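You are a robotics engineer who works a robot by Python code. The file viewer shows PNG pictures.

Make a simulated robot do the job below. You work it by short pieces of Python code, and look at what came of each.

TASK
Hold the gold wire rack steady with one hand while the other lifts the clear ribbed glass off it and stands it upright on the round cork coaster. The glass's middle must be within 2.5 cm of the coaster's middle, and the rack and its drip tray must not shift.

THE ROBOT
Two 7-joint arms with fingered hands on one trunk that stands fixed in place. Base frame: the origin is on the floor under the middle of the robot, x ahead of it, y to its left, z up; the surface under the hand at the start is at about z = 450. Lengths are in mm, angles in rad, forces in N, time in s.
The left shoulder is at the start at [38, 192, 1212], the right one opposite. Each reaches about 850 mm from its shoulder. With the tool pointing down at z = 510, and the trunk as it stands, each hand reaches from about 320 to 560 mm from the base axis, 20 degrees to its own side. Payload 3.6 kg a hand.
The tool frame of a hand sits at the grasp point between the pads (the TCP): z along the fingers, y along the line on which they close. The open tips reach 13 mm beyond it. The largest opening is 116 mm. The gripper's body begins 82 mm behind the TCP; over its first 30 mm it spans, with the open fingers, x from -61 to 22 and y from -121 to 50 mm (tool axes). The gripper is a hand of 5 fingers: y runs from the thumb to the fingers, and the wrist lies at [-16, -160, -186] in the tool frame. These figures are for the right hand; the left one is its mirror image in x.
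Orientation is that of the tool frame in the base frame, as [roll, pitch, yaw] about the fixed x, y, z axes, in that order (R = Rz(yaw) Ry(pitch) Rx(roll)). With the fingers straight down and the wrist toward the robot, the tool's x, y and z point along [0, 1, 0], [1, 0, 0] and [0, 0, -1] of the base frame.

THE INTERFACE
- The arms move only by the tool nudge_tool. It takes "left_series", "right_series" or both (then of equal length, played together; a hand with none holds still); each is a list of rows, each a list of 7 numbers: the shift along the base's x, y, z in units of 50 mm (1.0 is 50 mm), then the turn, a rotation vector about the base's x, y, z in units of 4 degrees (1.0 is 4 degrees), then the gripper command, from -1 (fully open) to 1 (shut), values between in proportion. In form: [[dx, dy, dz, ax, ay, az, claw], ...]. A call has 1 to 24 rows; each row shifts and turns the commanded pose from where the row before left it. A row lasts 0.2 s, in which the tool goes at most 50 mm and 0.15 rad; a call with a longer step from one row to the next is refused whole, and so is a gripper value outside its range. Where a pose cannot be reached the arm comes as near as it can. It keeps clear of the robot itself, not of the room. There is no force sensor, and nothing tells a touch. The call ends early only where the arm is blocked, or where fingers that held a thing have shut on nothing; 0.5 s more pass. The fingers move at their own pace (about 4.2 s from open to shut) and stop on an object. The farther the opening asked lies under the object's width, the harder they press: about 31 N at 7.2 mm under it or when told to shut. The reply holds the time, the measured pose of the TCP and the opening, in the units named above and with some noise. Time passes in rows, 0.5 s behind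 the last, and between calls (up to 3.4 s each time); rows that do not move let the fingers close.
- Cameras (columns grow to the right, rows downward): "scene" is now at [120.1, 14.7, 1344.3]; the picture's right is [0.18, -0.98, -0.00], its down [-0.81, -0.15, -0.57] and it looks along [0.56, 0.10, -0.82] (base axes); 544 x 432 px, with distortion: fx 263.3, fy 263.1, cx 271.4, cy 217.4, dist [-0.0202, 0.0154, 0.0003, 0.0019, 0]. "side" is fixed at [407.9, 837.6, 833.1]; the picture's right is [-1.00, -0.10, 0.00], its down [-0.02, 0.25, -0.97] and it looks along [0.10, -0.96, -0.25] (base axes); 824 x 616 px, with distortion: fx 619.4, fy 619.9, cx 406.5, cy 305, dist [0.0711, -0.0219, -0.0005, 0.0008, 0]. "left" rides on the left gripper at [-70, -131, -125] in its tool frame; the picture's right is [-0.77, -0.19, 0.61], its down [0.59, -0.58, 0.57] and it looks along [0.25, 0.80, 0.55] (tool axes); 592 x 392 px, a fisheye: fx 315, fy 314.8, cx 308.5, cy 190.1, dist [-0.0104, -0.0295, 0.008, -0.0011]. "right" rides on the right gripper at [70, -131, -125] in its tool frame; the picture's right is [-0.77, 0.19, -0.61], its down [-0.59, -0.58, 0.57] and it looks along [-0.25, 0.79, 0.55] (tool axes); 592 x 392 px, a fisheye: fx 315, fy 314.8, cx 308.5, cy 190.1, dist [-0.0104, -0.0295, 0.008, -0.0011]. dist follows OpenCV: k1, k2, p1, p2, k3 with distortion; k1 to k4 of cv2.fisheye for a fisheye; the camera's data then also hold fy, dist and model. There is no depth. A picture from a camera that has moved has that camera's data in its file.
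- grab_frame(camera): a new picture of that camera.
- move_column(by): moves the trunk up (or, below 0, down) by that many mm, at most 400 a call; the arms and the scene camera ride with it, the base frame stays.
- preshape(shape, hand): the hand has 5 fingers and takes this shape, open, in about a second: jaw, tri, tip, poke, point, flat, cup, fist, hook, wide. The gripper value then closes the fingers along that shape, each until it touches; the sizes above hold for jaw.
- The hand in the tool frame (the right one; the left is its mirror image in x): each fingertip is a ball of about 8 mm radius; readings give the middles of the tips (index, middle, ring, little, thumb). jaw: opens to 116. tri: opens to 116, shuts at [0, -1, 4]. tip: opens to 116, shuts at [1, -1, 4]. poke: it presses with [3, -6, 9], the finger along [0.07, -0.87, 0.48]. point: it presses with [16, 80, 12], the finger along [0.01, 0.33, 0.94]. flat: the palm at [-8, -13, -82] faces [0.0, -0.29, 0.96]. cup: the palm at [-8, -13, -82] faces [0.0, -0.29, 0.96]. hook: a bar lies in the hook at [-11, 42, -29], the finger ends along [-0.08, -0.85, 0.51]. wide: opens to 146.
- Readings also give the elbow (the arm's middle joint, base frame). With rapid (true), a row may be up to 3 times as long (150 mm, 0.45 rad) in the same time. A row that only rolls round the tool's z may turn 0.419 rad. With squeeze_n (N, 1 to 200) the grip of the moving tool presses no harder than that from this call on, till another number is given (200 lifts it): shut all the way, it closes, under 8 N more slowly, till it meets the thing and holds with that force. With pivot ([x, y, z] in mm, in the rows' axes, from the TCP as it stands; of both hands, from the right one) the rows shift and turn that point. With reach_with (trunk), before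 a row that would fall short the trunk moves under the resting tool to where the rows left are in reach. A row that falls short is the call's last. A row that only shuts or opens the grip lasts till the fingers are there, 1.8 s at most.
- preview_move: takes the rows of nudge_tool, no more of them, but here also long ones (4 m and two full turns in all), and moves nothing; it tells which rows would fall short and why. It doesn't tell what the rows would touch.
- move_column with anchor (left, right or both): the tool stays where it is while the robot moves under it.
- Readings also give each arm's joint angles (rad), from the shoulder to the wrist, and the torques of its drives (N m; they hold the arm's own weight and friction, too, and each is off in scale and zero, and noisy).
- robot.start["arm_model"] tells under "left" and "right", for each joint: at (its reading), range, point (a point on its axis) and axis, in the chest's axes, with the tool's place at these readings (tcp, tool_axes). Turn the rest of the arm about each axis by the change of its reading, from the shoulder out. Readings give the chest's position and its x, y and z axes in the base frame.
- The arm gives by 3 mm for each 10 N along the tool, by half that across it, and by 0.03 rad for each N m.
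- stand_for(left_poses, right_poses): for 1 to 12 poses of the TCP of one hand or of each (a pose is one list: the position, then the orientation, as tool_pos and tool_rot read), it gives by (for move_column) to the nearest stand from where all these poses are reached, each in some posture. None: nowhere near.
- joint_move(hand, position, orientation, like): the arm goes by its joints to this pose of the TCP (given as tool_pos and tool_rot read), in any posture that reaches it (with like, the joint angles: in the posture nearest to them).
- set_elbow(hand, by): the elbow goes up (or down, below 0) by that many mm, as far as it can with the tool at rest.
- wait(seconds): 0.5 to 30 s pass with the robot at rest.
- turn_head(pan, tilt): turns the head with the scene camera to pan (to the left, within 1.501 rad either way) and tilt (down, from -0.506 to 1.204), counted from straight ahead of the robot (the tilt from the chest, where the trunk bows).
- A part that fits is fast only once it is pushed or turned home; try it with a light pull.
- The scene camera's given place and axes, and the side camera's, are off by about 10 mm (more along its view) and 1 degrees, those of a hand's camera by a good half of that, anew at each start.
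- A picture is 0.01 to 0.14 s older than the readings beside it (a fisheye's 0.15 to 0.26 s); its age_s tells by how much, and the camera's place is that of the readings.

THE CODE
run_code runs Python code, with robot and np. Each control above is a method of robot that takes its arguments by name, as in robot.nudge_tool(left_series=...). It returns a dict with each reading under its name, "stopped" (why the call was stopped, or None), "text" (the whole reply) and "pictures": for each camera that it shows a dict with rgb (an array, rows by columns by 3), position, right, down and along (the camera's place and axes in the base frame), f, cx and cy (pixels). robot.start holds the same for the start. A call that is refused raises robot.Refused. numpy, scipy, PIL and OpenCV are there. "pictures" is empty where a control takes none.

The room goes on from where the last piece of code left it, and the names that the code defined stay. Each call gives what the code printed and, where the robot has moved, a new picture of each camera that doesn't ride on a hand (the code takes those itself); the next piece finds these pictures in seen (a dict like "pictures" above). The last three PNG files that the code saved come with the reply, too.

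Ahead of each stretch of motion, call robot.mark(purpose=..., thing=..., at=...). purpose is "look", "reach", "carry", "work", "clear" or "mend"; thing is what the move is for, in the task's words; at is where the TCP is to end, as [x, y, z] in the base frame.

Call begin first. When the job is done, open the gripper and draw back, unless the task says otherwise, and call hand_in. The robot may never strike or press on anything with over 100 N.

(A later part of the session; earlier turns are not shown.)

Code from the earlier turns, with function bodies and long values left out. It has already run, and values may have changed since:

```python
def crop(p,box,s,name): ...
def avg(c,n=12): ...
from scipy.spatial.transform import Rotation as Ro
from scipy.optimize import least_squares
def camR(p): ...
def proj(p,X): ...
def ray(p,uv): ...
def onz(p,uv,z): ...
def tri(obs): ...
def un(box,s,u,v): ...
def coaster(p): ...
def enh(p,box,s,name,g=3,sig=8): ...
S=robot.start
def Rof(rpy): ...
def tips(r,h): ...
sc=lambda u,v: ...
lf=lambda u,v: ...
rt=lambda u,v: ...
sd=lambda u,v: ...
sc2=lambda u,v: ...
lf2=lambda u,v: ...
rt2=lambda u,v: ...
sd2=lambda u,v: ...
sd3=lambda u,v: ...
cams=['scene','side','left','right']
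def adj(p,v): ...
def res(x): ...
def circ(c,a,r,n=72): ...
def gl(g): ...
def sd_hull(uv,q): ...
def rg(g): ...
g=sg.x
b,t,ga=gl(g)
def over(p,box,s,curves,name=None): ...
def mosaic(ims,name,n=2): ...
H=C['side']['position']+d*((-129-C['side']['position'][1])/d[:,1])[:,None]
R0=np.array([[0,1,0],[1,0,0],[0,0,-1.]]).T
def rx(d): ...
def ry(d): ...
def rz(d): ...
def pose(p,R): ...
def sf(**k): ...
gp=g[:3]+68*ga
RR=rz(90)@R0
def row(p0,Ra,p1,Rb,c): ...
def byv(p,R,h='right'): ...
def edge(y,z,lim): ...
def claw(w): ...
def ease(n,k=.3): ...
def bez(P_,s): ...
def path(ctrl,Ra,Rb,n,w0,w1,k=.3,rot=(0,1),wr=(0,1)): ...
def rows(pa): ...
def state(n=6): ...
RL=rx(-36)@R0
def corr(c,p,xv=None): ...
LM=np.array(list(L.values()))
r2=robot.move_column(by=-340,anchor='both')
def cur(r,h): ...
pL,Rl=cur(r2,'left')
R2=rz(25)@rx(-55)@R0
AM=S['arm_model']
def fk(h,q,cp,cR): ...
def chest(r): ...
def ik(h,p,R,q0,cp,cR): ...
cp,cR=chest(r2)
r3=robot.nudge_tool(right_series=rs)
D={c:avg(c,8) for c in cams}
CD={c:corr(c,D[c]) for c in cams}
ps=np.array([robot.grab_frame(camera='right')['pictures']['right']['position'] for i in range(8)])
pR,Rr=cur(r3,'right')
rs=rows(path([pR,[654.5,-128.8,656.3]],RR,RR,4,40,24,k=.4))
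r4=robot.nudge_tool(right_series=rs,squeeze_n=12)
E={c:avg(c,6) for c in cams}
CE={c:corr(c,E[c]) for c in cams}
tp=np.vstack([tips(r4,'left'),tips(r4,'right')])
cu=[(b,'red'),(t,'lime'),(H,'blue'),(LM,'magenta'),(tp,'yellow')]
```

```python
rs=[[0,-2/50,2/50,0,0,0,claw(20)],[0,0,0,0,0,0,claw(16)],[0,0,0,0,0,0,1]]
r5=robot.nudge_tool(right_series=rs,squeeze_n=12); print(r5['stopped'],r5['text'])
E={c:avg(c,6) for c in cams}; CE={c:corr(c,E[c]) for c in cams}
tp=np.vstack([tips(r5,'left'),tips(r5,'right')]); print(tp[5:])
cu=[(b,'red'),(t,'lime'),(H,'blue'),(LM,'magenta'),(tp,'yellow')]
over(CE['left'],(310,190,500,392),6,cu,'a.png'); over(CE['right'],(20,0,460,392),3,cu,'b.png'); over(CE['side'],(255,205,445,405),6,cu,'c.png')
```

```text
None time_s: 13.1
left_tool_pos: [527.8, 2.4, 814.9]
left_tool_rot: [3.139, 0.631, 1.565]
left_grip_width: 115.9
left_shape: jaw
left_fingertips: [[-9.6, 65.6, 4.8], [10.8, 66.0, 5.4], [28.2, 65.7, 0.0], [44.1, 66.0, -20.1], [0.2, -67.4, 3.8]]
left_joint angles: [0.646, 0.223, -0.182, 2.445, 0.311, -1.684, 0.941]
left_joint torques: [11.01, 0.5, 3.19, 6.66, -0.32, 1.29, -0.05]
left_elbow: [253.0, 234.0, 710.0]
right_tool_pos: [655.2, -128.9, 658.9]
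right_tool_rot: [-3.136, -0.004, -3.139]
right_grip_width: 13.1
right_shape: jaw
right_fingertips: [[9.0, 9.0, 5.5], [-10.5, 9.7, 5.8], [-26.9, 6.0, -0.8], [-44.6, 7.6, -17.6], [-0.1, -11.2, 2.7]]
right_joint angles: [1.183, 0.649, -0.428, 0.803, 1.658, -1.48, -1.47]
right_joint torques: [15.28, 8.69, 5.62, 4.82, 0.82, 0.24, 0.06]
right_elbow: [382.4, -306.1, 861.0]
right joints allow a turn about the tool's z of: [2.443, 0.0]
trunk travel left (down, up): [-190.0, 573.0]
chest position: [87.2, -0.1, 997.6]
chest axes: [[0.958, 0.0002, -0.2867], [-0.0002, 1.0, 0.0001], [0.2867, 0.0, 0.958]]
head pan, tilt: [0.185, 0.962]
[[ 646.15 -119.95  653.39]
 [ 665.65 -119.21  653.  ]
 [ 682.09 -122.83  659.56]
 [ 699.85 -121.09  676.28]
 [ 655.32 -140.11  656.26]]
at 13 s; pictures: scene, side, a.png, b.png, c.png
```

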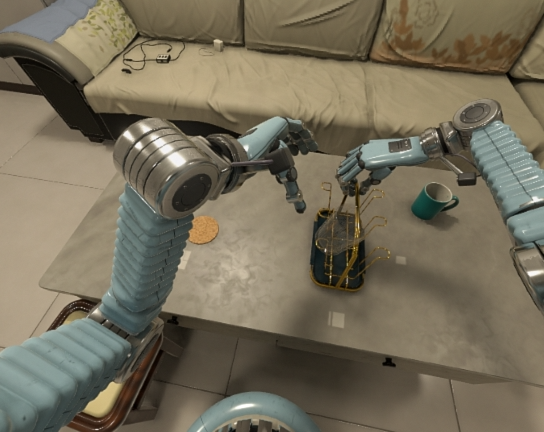

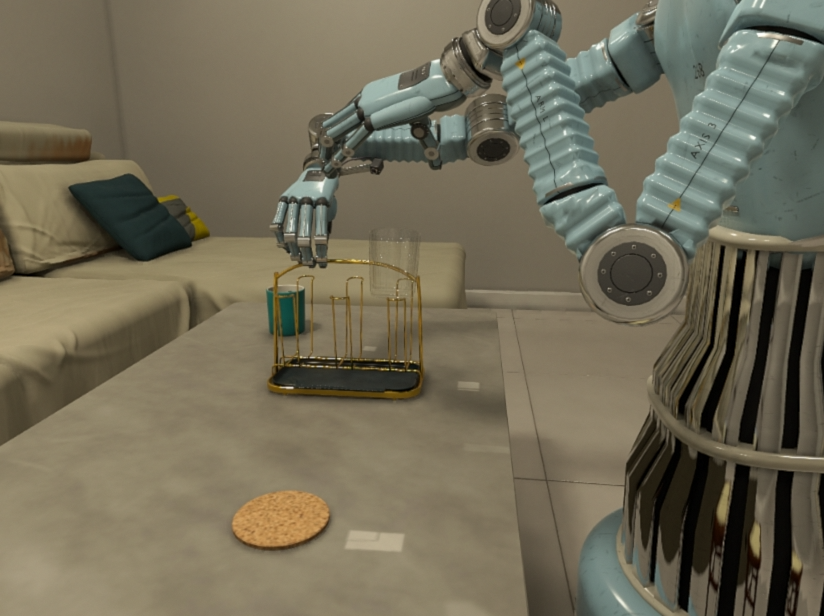

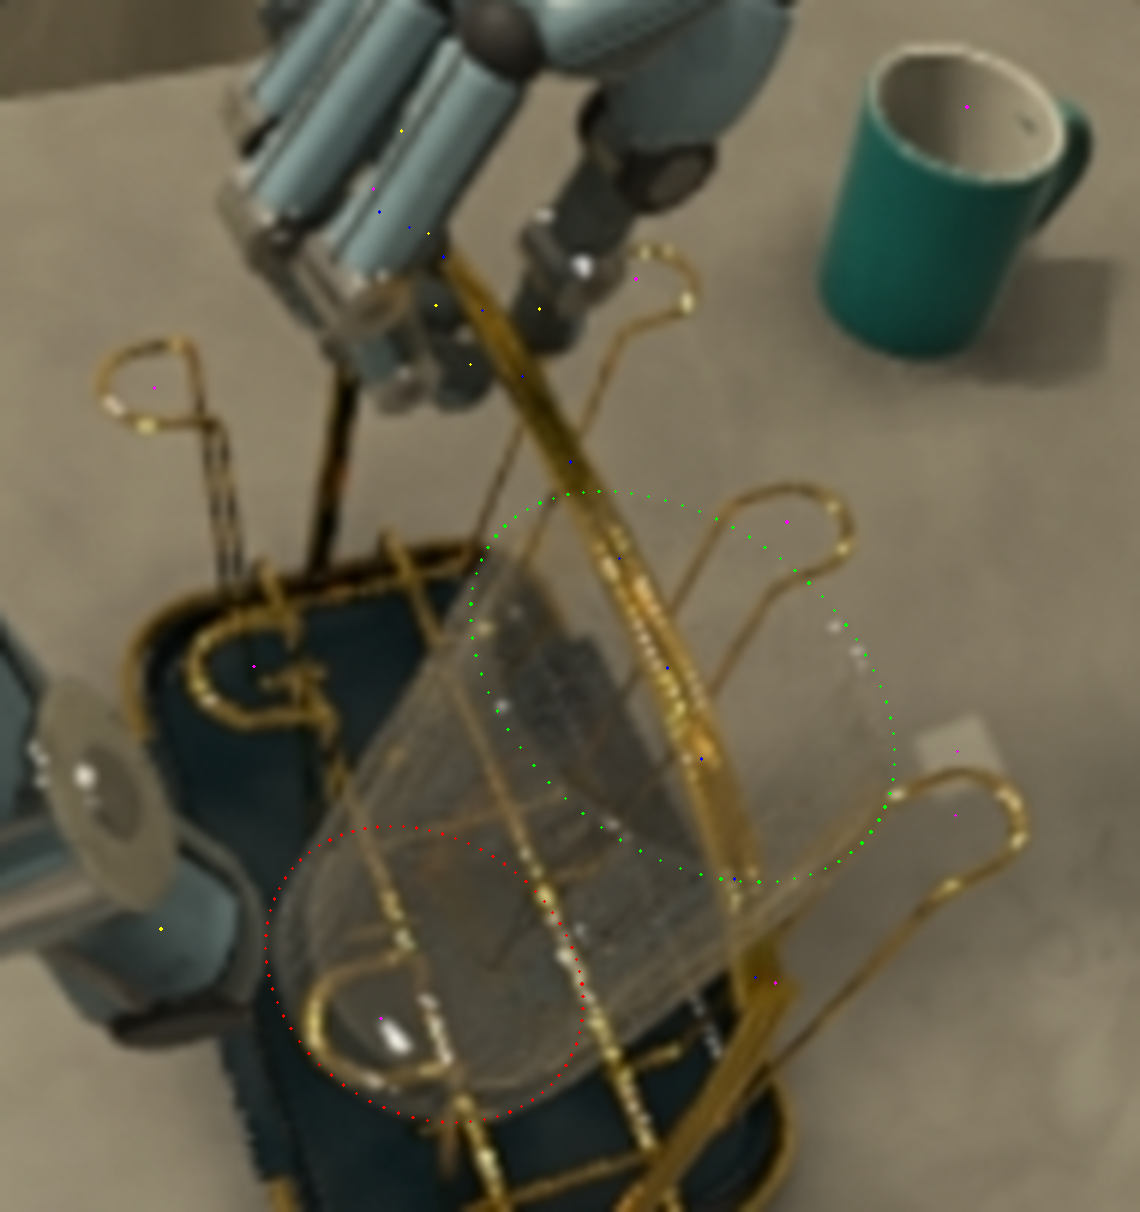

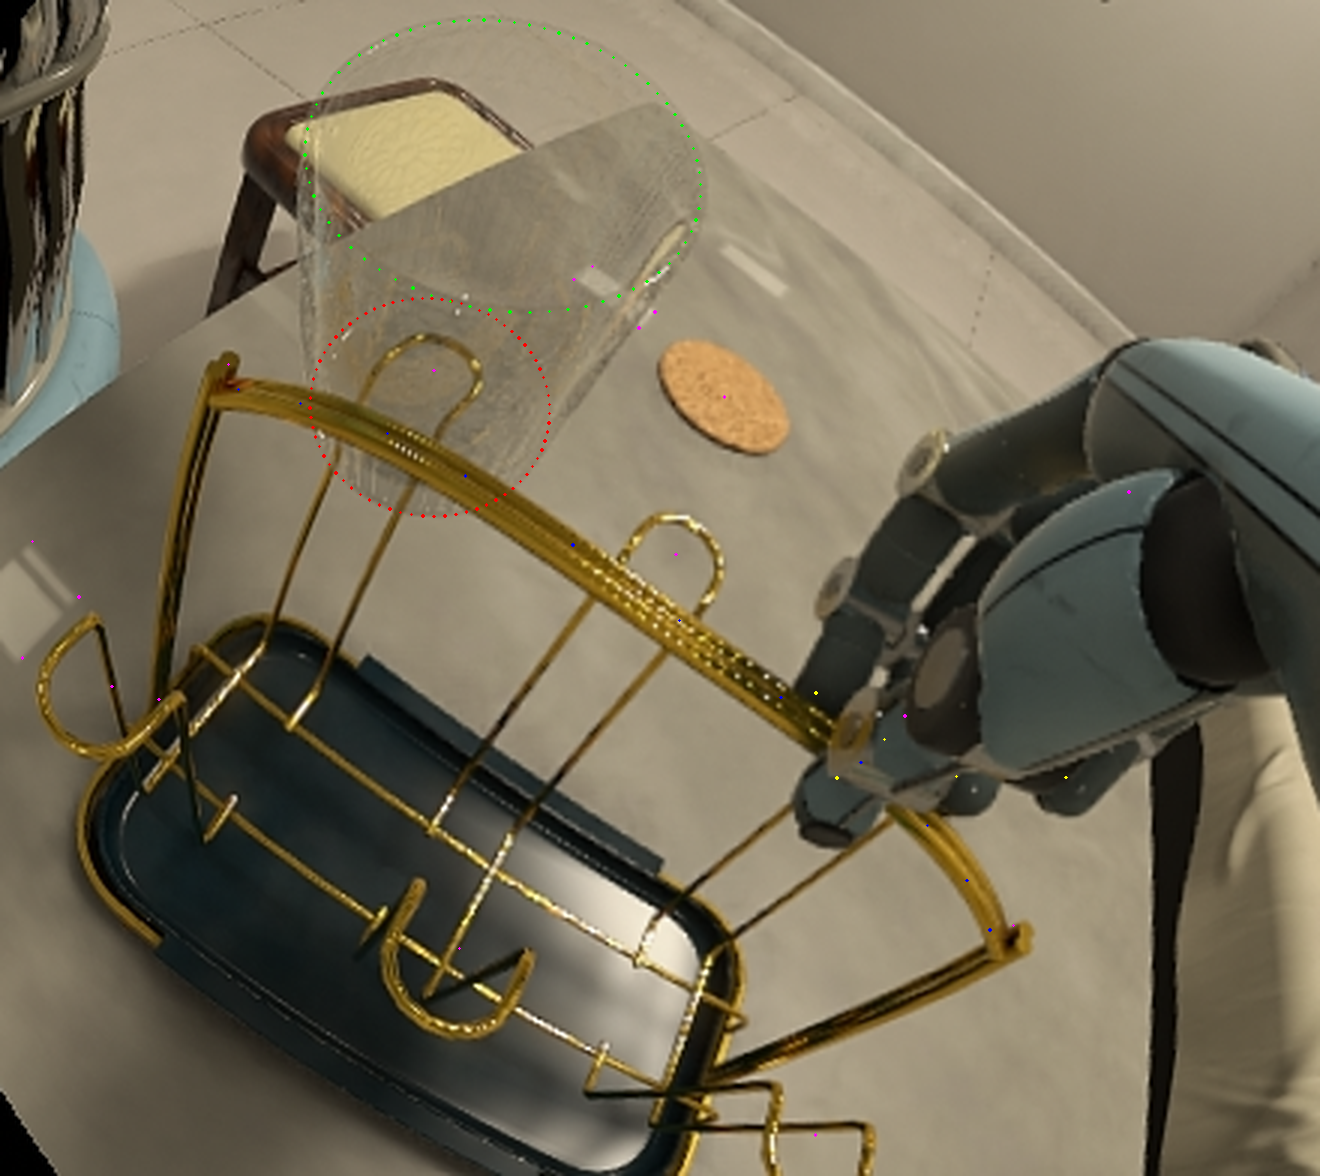

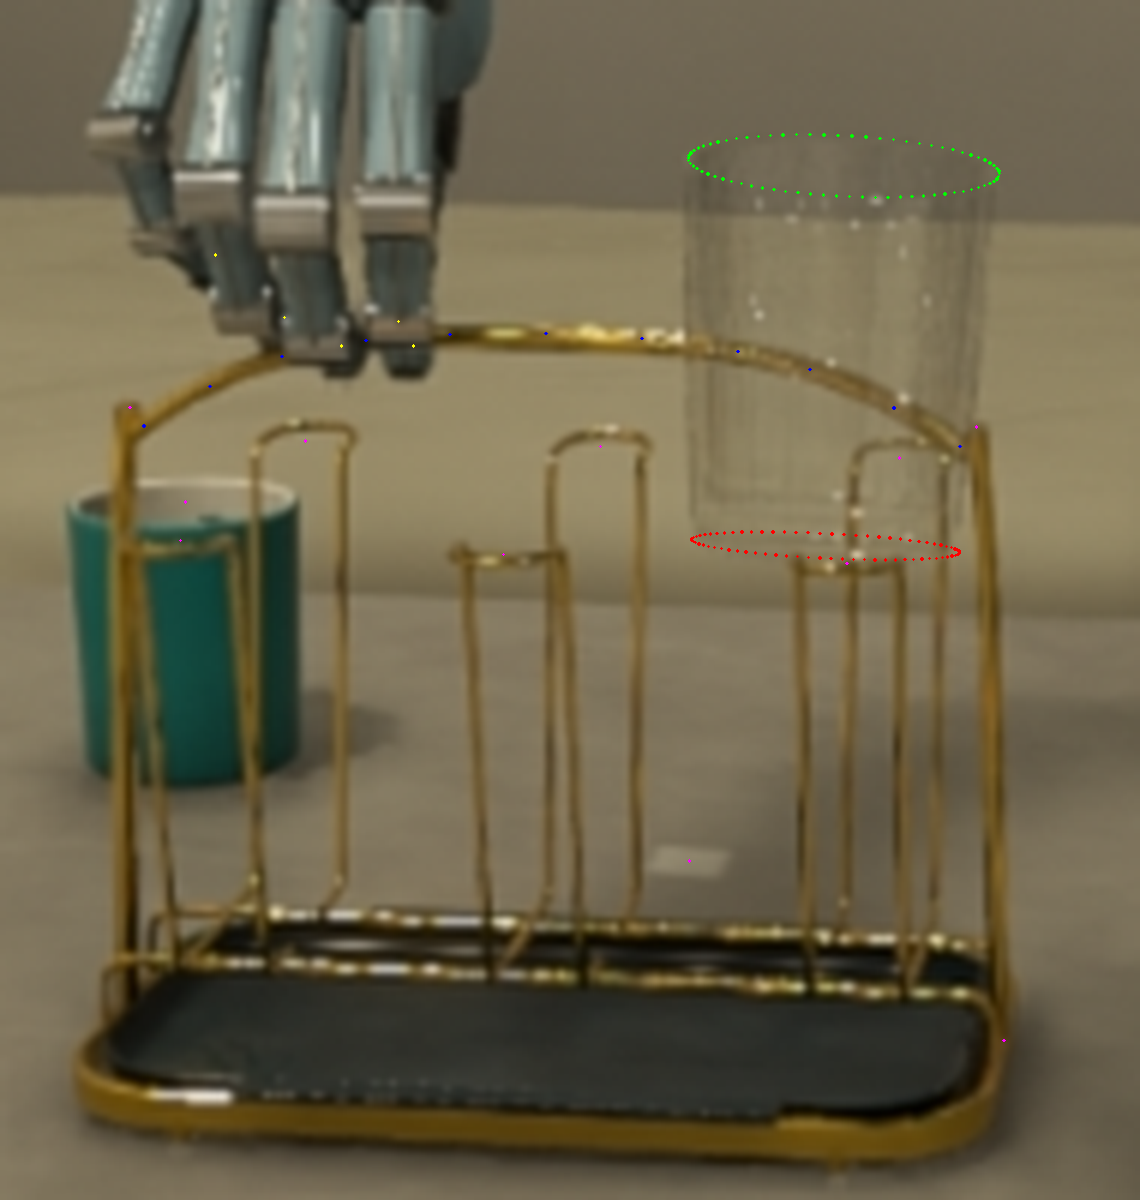

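```python
gp=g[:3]+66*ga+[.5,0,0]
robot.mark(purpose='reach',thing='clear ribbed glass',at=[round(float(v)) for v in gp])
pL,Rl=cur(r5,'left')
ls=rows(path([pL,gp],Rl,RL,9,116,102,k=.4))
print(robot.preview_move(left_series=ls)['text'])
r6=robot.nudge_tool(left_series=ls); print(r6['stopped'],r6['text'])
F={c:avg(c,6) for c in cams}; CF={c:corr(c,F[c]) for c in cams}
tp=np.vstack([tips(r6,'left'),tips(r6,'right')]); print(gp,tp[:5])
cu=[(b,'red'),(t,'lime'),(H,'blue'),(LM,'magenta'),(tp,'yellow')]
over(CF['left'],(220,90,520,392),4,cu,'a.png'); over(CF['right'],(20,0,340,230),4,cu,'b.png'); over(CF['side'],(290,185,480,320),7,cu,'c.png')
```

```text
rows 9 max step 31.37695297426201 0.00100284015591626
every row is in reach
left fingertips at the last pose, as now bent (base frame): [[594.0, -106.0, 677.0], [594.0, -90.0, 666.0], [594.0, -73.0, 660.0], [594.0, -48.0, 667.0], [461.0, -98.0, 673.0]]
None time_s: 15.4
left_tool_pos: [528.1, -95.7, 676.5]
left_tool_rot: [-3.141, 0.626, 1.577]
left_grip_width: 102.9
left_shape: jaw
left_fingertips: [[-9.1, 58.6, 4.9], [10.1, 60.1, 5.0], [28.4, 59.8, 0.3], [43.7, 62.2, -17.0], [0.2, -59.8, 3.8]]
left_joint angles: [0.515, 0.241, -0.644, 2.105, -0.066, -1.19, 1.21]
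left_joint torques: [9.8, -2.07, 4.13, 9.82, -0.65, 1.25, -0.08]
left_elbow: [204.4, 233.0, 690.7]
right_tool_pos: [655.2, -129.0, 658.8]
right_tool_rot: [-3.136, -0.004, -3.139]
right_grip_width: 13.6
right_shape: jaw
right_fingertips: [[8.2, 10.1, 3.9], [-10.5, 9.7, 5.8], [-26.9, 4.5, -0.5], [-44.6, 7.6, -17.6], [-0.1, -11.2, 2.7]]
right_joint angles: [1.183, 0.648, -0.428, 0.799, 1.658, -1.48, -1.471]
right_joint torques: [15.65, 8.57, 5.6, 5.68, 0.94, 0.2, 0.07]
right_elbow: [384.8, -302.6, 864.1]
left joints allow a turn about the tool's z of: [2.618, -0.873]
trunk travel left (down, up): [-190.0, 573.0]
chest position: [87.0, -0.2, 998.1]
chest axes: [[0.9582, 0.0001, -0.2861], [-0.0001, 1.0, 0.0002], [0.2861, -0.0001, 0.9582]]
head pan, tilt: [0.185, 0.962]
[528.82 -96.06 675.3 ] [[ 586.76 -105.6   677.83]
 [ 588.16  -90.09  666.5 ]
 [ 587.76  -72.51  659.59]
 [ 590.03  -49.96  664.64]
 [ 468.31  -98.11  673.33]]
at 15 s; pictures: scene, side, a.png, b.png, c.png
```

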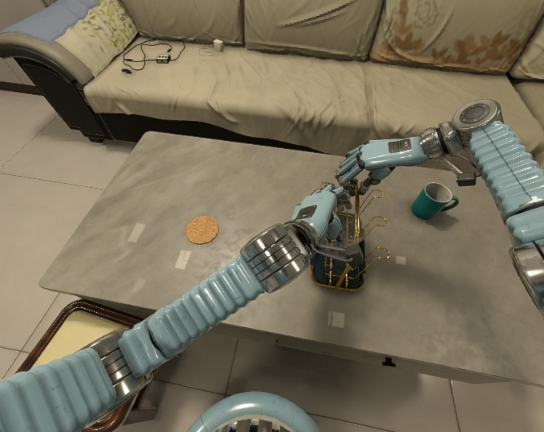

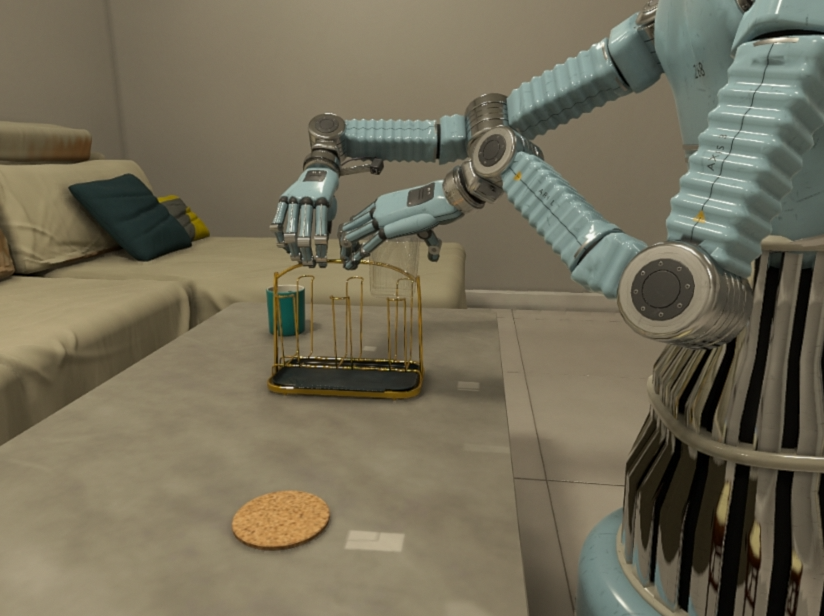

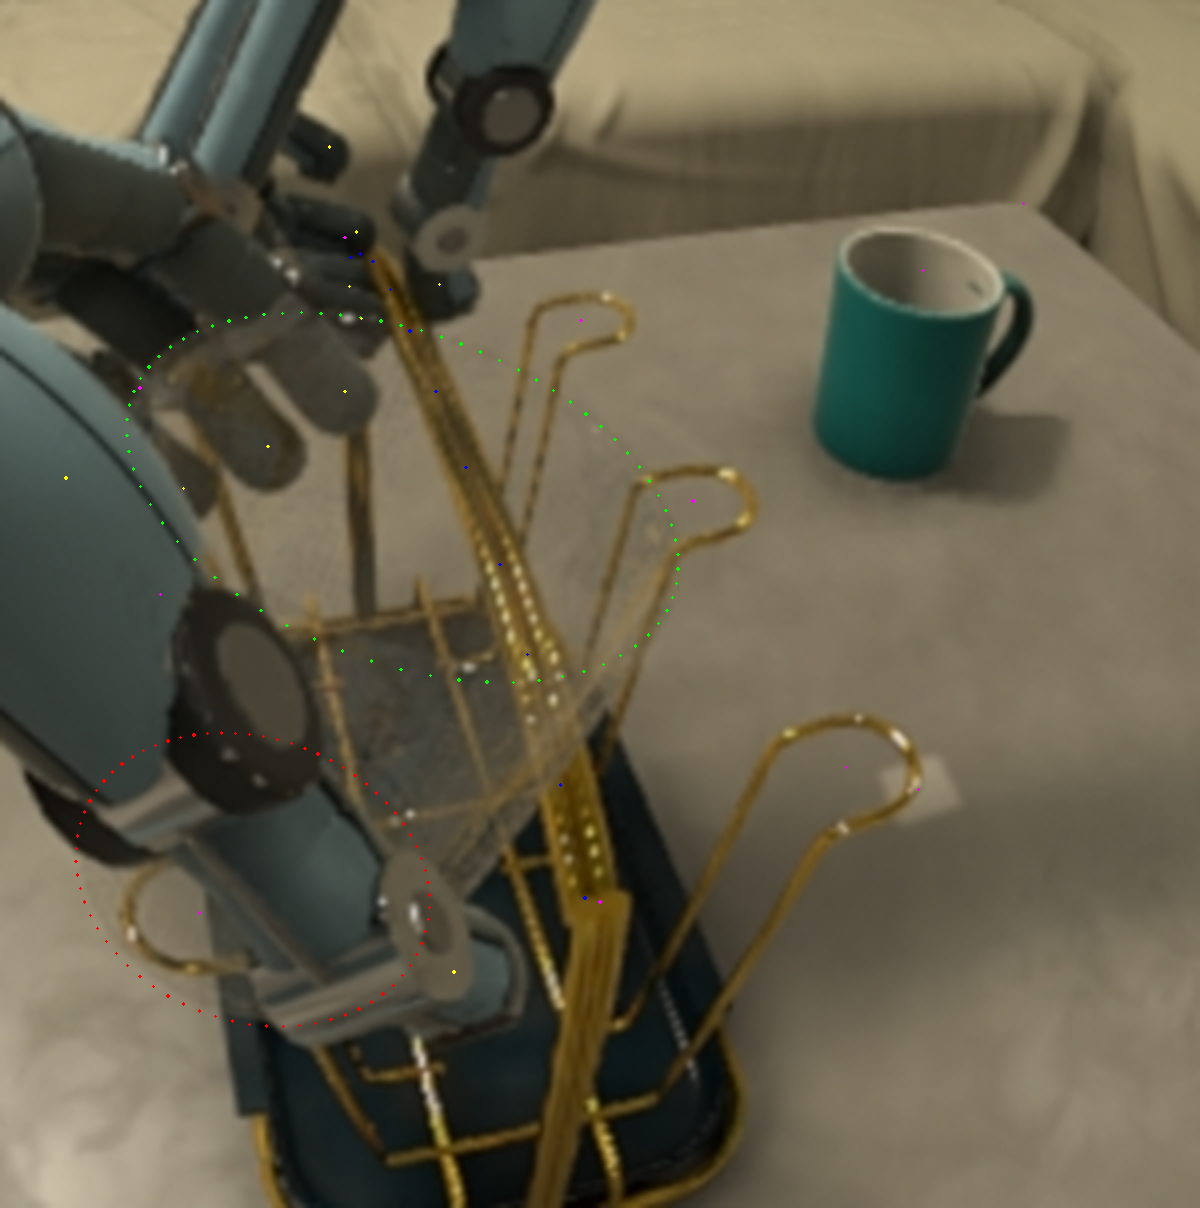

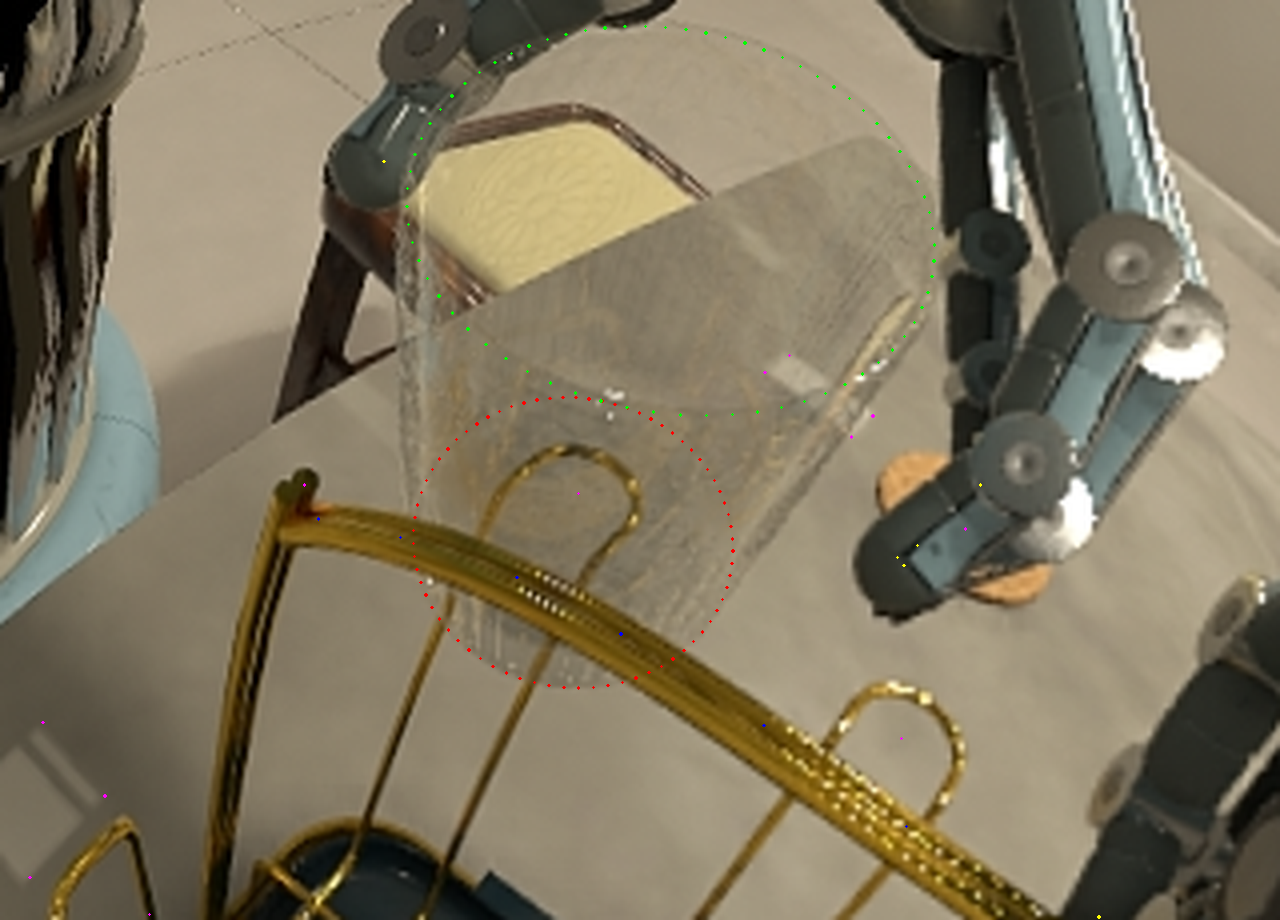

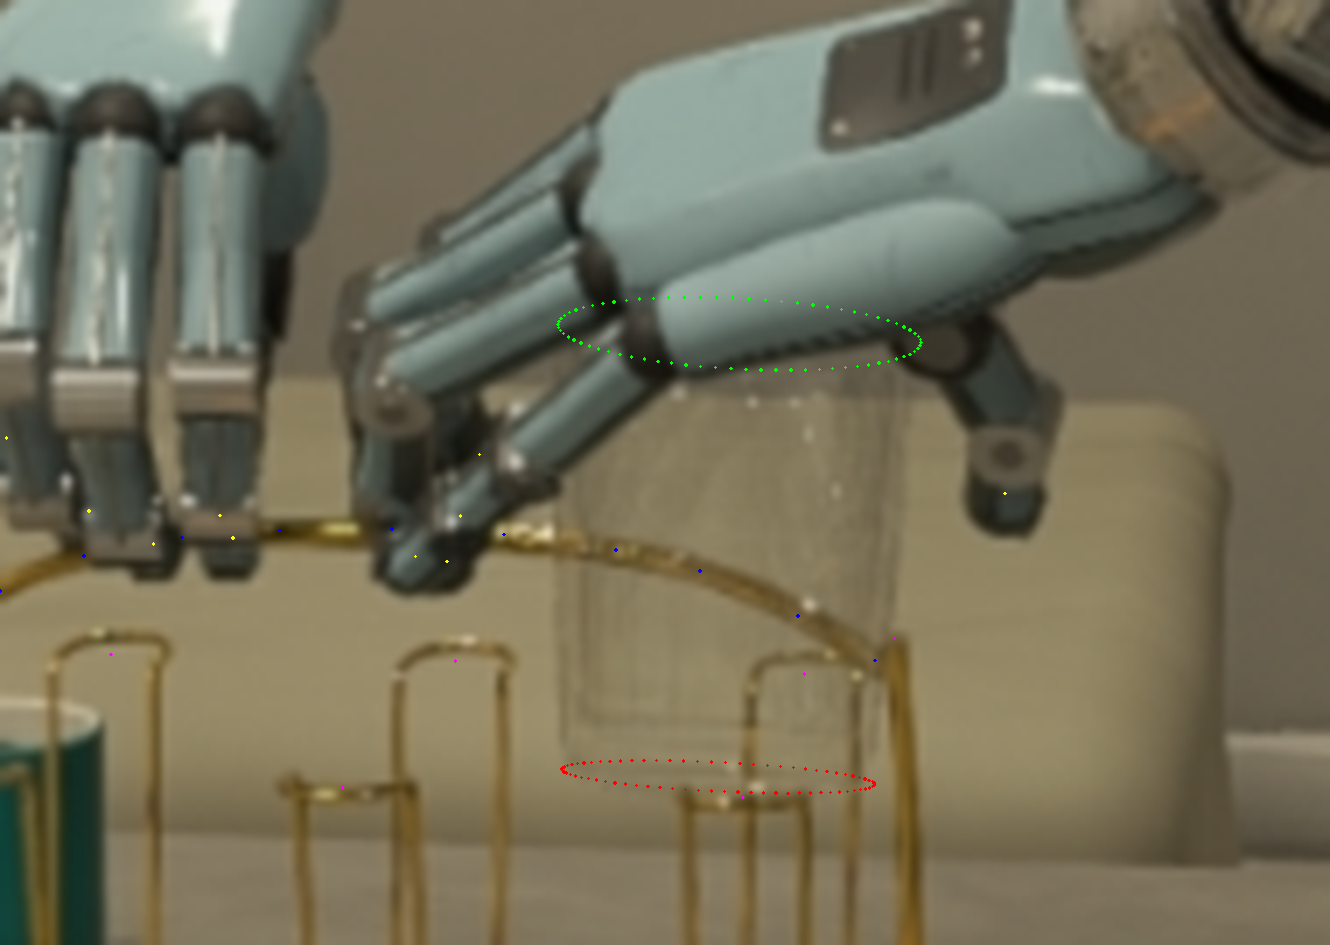

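```python
r7=robot.nudge_tool(left_series=[[0,0,0,0,0,0,claw(68)]],squeeze_n=22); print(r7['stopped'],r7['text'])
def look(r,n=6):
    F={c:avg(c,n) for c in cams}; return {c:corr(c,F[c]) for c in cams}, np.vstack([tips(r,'left'),tips(r,'right')])
CF,tp=look(r7)
cu=[(b,'red'),(t,'lime'),(H,'blue'),(LM,'magenta'),(tp,'yellow')]
over(CF['left'],(220,90,520,392),4,cu,'a.png'); over(CF['right'],(20,0,340,230),4,cu,'b.png'); over(CF['side'],(290,185,480,320),7,cu,'c.png')
```

```text
None time_s: 16.9
left_tool_pos: [529.6, -93.9, 676.1]
left_tool_rot: [-3.141, 0.626, 1.577]
left_grip_width: 83.8
left_shape: jaw
left_fingertips: [[-8.3, 42.7, 4.7], [9.7, 43.2, 4.8], [26.9, 38.0, -1.4], [43.2, 40.9, -16.9], [-0.1, -50.9, 6.0]]
left_joint angles: [0.515, 0.241, -0.644, 2.107, -0.065, -1.192, 1.208]
left_joint torques: [10.38, -2.86, 3.84, 10.5, -0.55, 1.35, -0.03]
left_elbow: [204.4, 233.0, 690.7]
right_tool_pos: [655.2, -129.0, 658.8]
right_tool_rot: [-3.136, -0.004, -3.139]
right_grip_width: 13.6
right_shape: jaw
right_fingertips: [[8.2, 10.1, 3.9], [-10.5, 9.7, 5.8], [-26.9, 4.5, -0.5], [-44.6, 7.6, -17.6], [-0.1, -11.2, 2.7]]
right_joint angles: [1.183, 0.648, -0.428, 0.799, 1.658, -1.48, -1.471]
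right_joint torques: [15.84, 8.09, 5.63, 5.07, 0.96, 0.27, 0.04]
right_elbow: [386.8, -305.6, 861.2]
left joints allow a turn about the tool's z of: [2.618, -0.873]
trunk travel left (down, up): [-190.0, 573.0]
chest position: [86.9, -0.1, 998.1]
chest axes: [[0.9582, 0.0001, -0.2861], [-0.0001, 1.0, 0.0], [0.2861, 0.0, 0.9582]]
head pan, tilt: [0.185, 0.962]
at 17 s; pictures: scene, side, a.png, b.png, c.png
```

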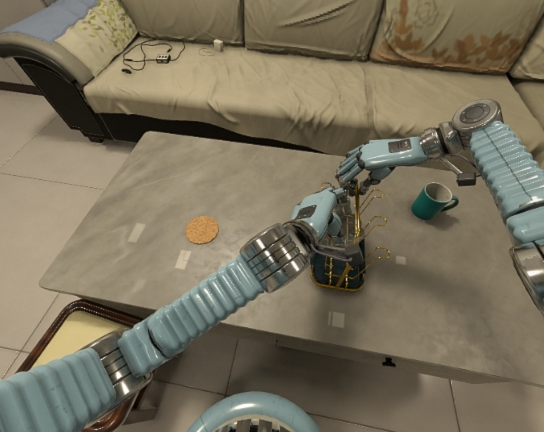

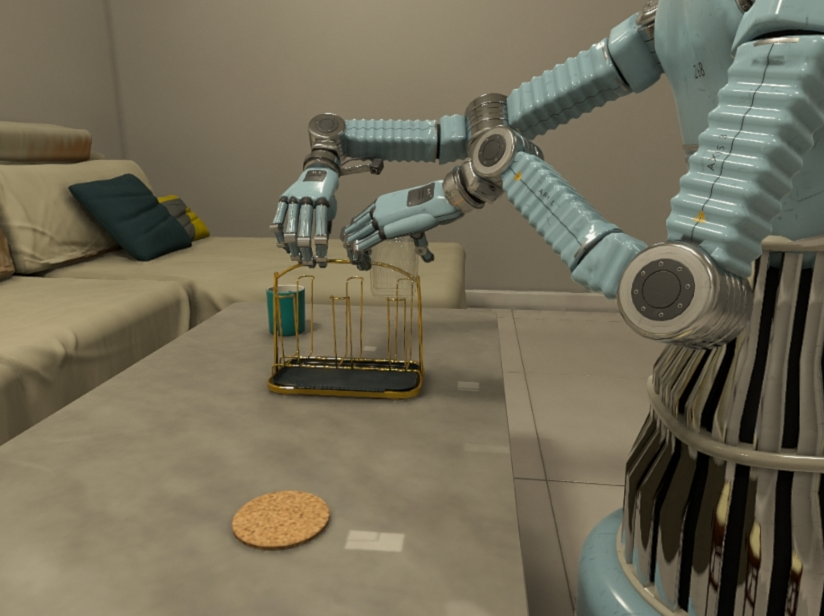

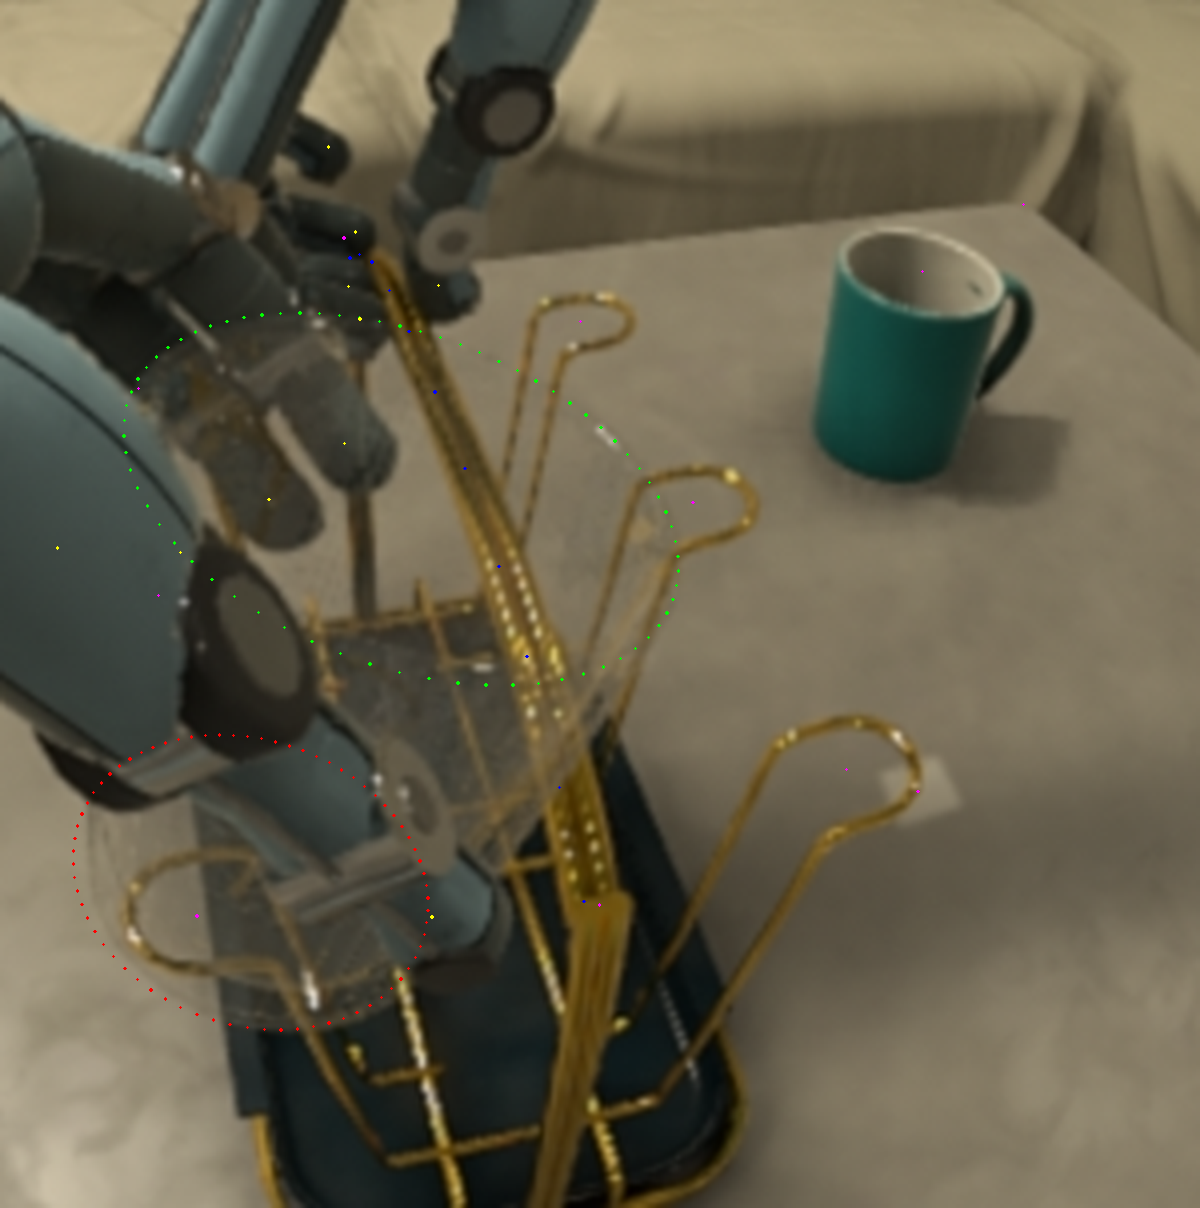

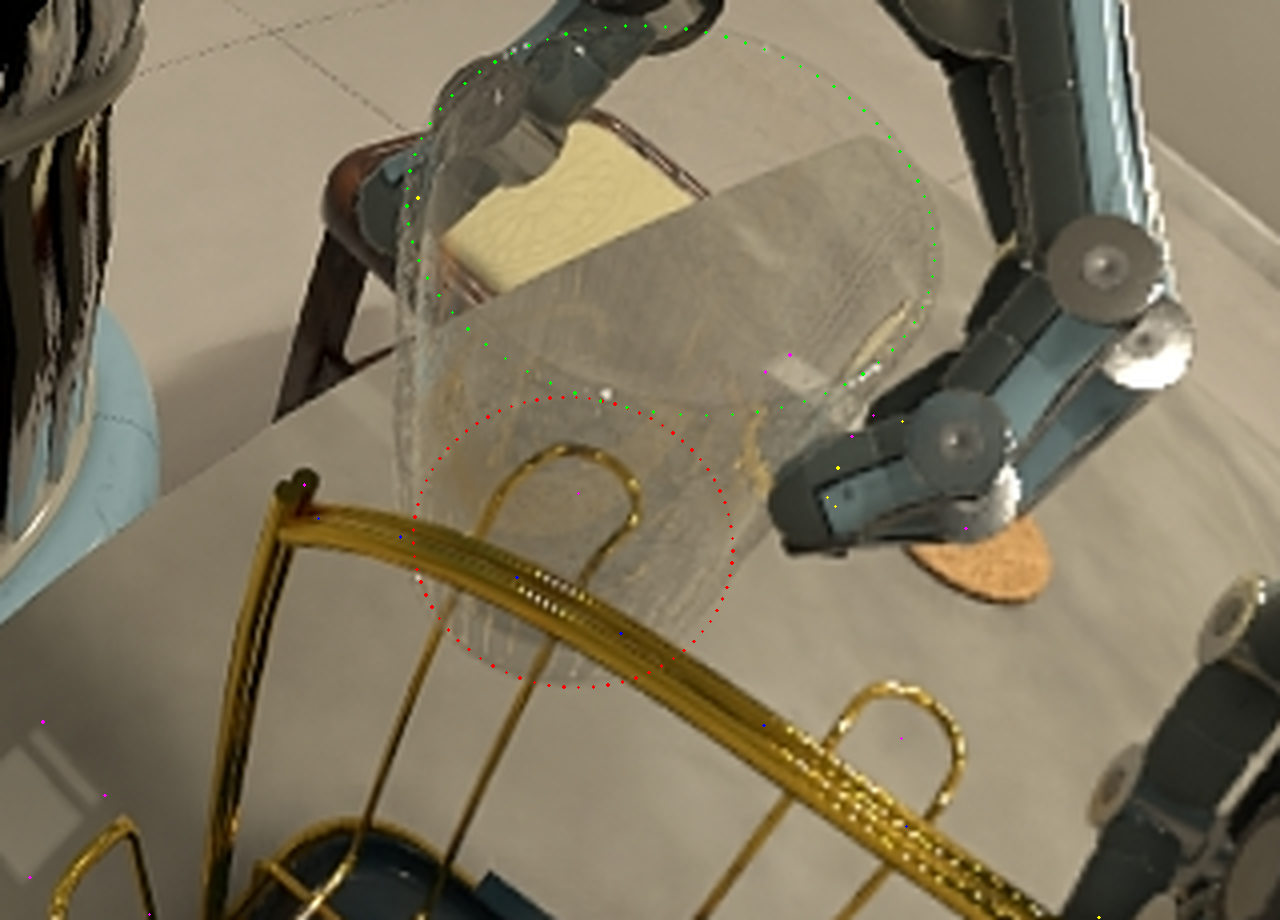

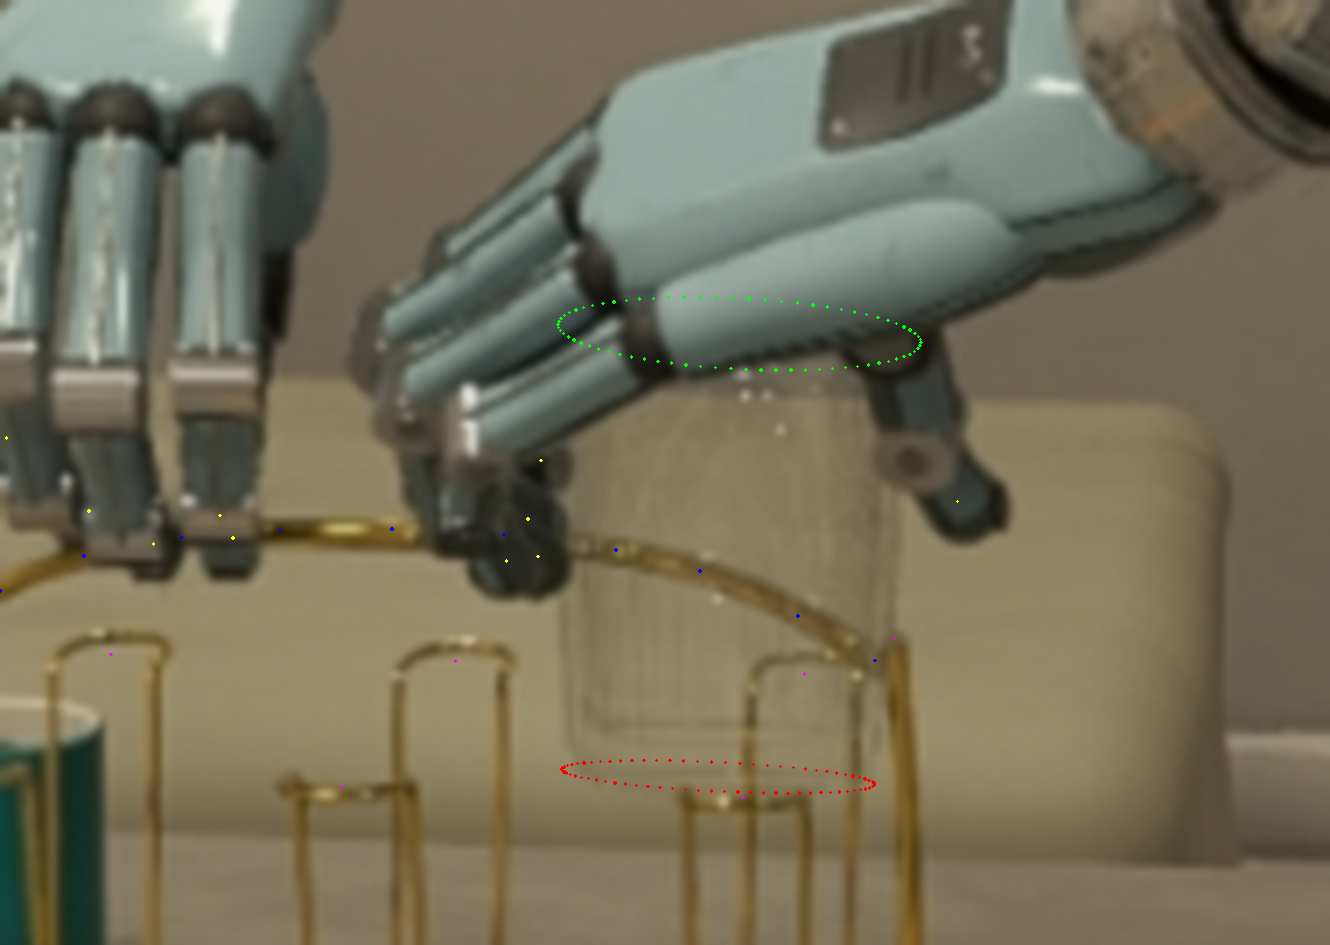

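```python
robot.mark(purpose='carry',thing='clear ribbed glass',at=[598,275,520])
pG,RG=np.array([528.8,-95,676.2]),cur(r7,'left')[1]
ls=rows(path([pG,pG+[0,5,20]],RG,RG,3,68,68,k=.4))
r8=robot.nudge_tool(left_series=ls); print(r8['stopped'],r8['text'])
CG,tp=look(r8)
def held(r,X):
    p,R=cur(r,'left'); return p+(X-pG)@RG@R.T
cu=[(held(r8,b),'red'),(held(r8,t),'lime'),(H,'blue'),(LM,'magenta'),(tp,'yellow')]
over(CG['left'],(220,90,520,392),4,cu,'a.png'); over(CG['right'],(20,0,340,230),4,cu,'b.png'); over(CG['side'],(290,185,480,320),7,cu,'c.png')
```

```text
rows 3 max step 11.244833524411769 0.0
None time_s: 17.8
left_tool_pos: [528.8, -90.4, 694.8]
left_tool_rot: [-3.141, 0.626, 1.577]
left_grip_width: 84.5
left_shape: jaw
left_fingertips: [[-8.4, 44.5, 5.6], [9.7, 43.2, 4.8], [26.9, 38.0, -1.4], [43.2, 40.9, -16.9], [-0.1, -50.9, 6.0]]
left_joint angles: [0.534, 0.244, -0.621, 2.155, -0.037, -1.255, 1.194]
left_joint torques: [11.29, -3.96, 4.25, 10.65, -0.86, 1.51, -0.02]
left_elbow: [216.2, 235.7, 697.3]
right_tool_pos: [655.2, -128.8, 658.8]
right_tool_rot: [-3.136, -0.004, -3.139]
right_grip_width: 13.7
right_shape: jaw
right_fingertips: [[7.9, 8.5, 4.3], [-9.4, 9.0, 4.3], [-26.9, 4.5, -0.5], [-44.6, 7.6, -17.6], [-0.1, -11.2, 2.7]]
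right_joint angles: [1.183, 0.648, -0.428, 0.801, 1.658, -1.48, -1.471]
right_joint torques: [15.41, 8.22, 5.7, 4.95, 0.82, 0.47, 0.0]
right_elbow: [386.8, -305.6, 861.2]
left joints allow a turn about the tool's z of: [2.967, -0.873]
trunk travel left (down, up): [-190.0, 573.0]
chest position: [87.1, -0.2, 998.0]
chest axes: [[0.9582, 0.0, -0.2862], [0.0, 1.0, 0.0001], [0.2862, -0.0001, 0.9582]]
head pan, tilt: [0.185, 0.962]
at 18 s; pictures: scene, side, a.png, b.png, c.png
```

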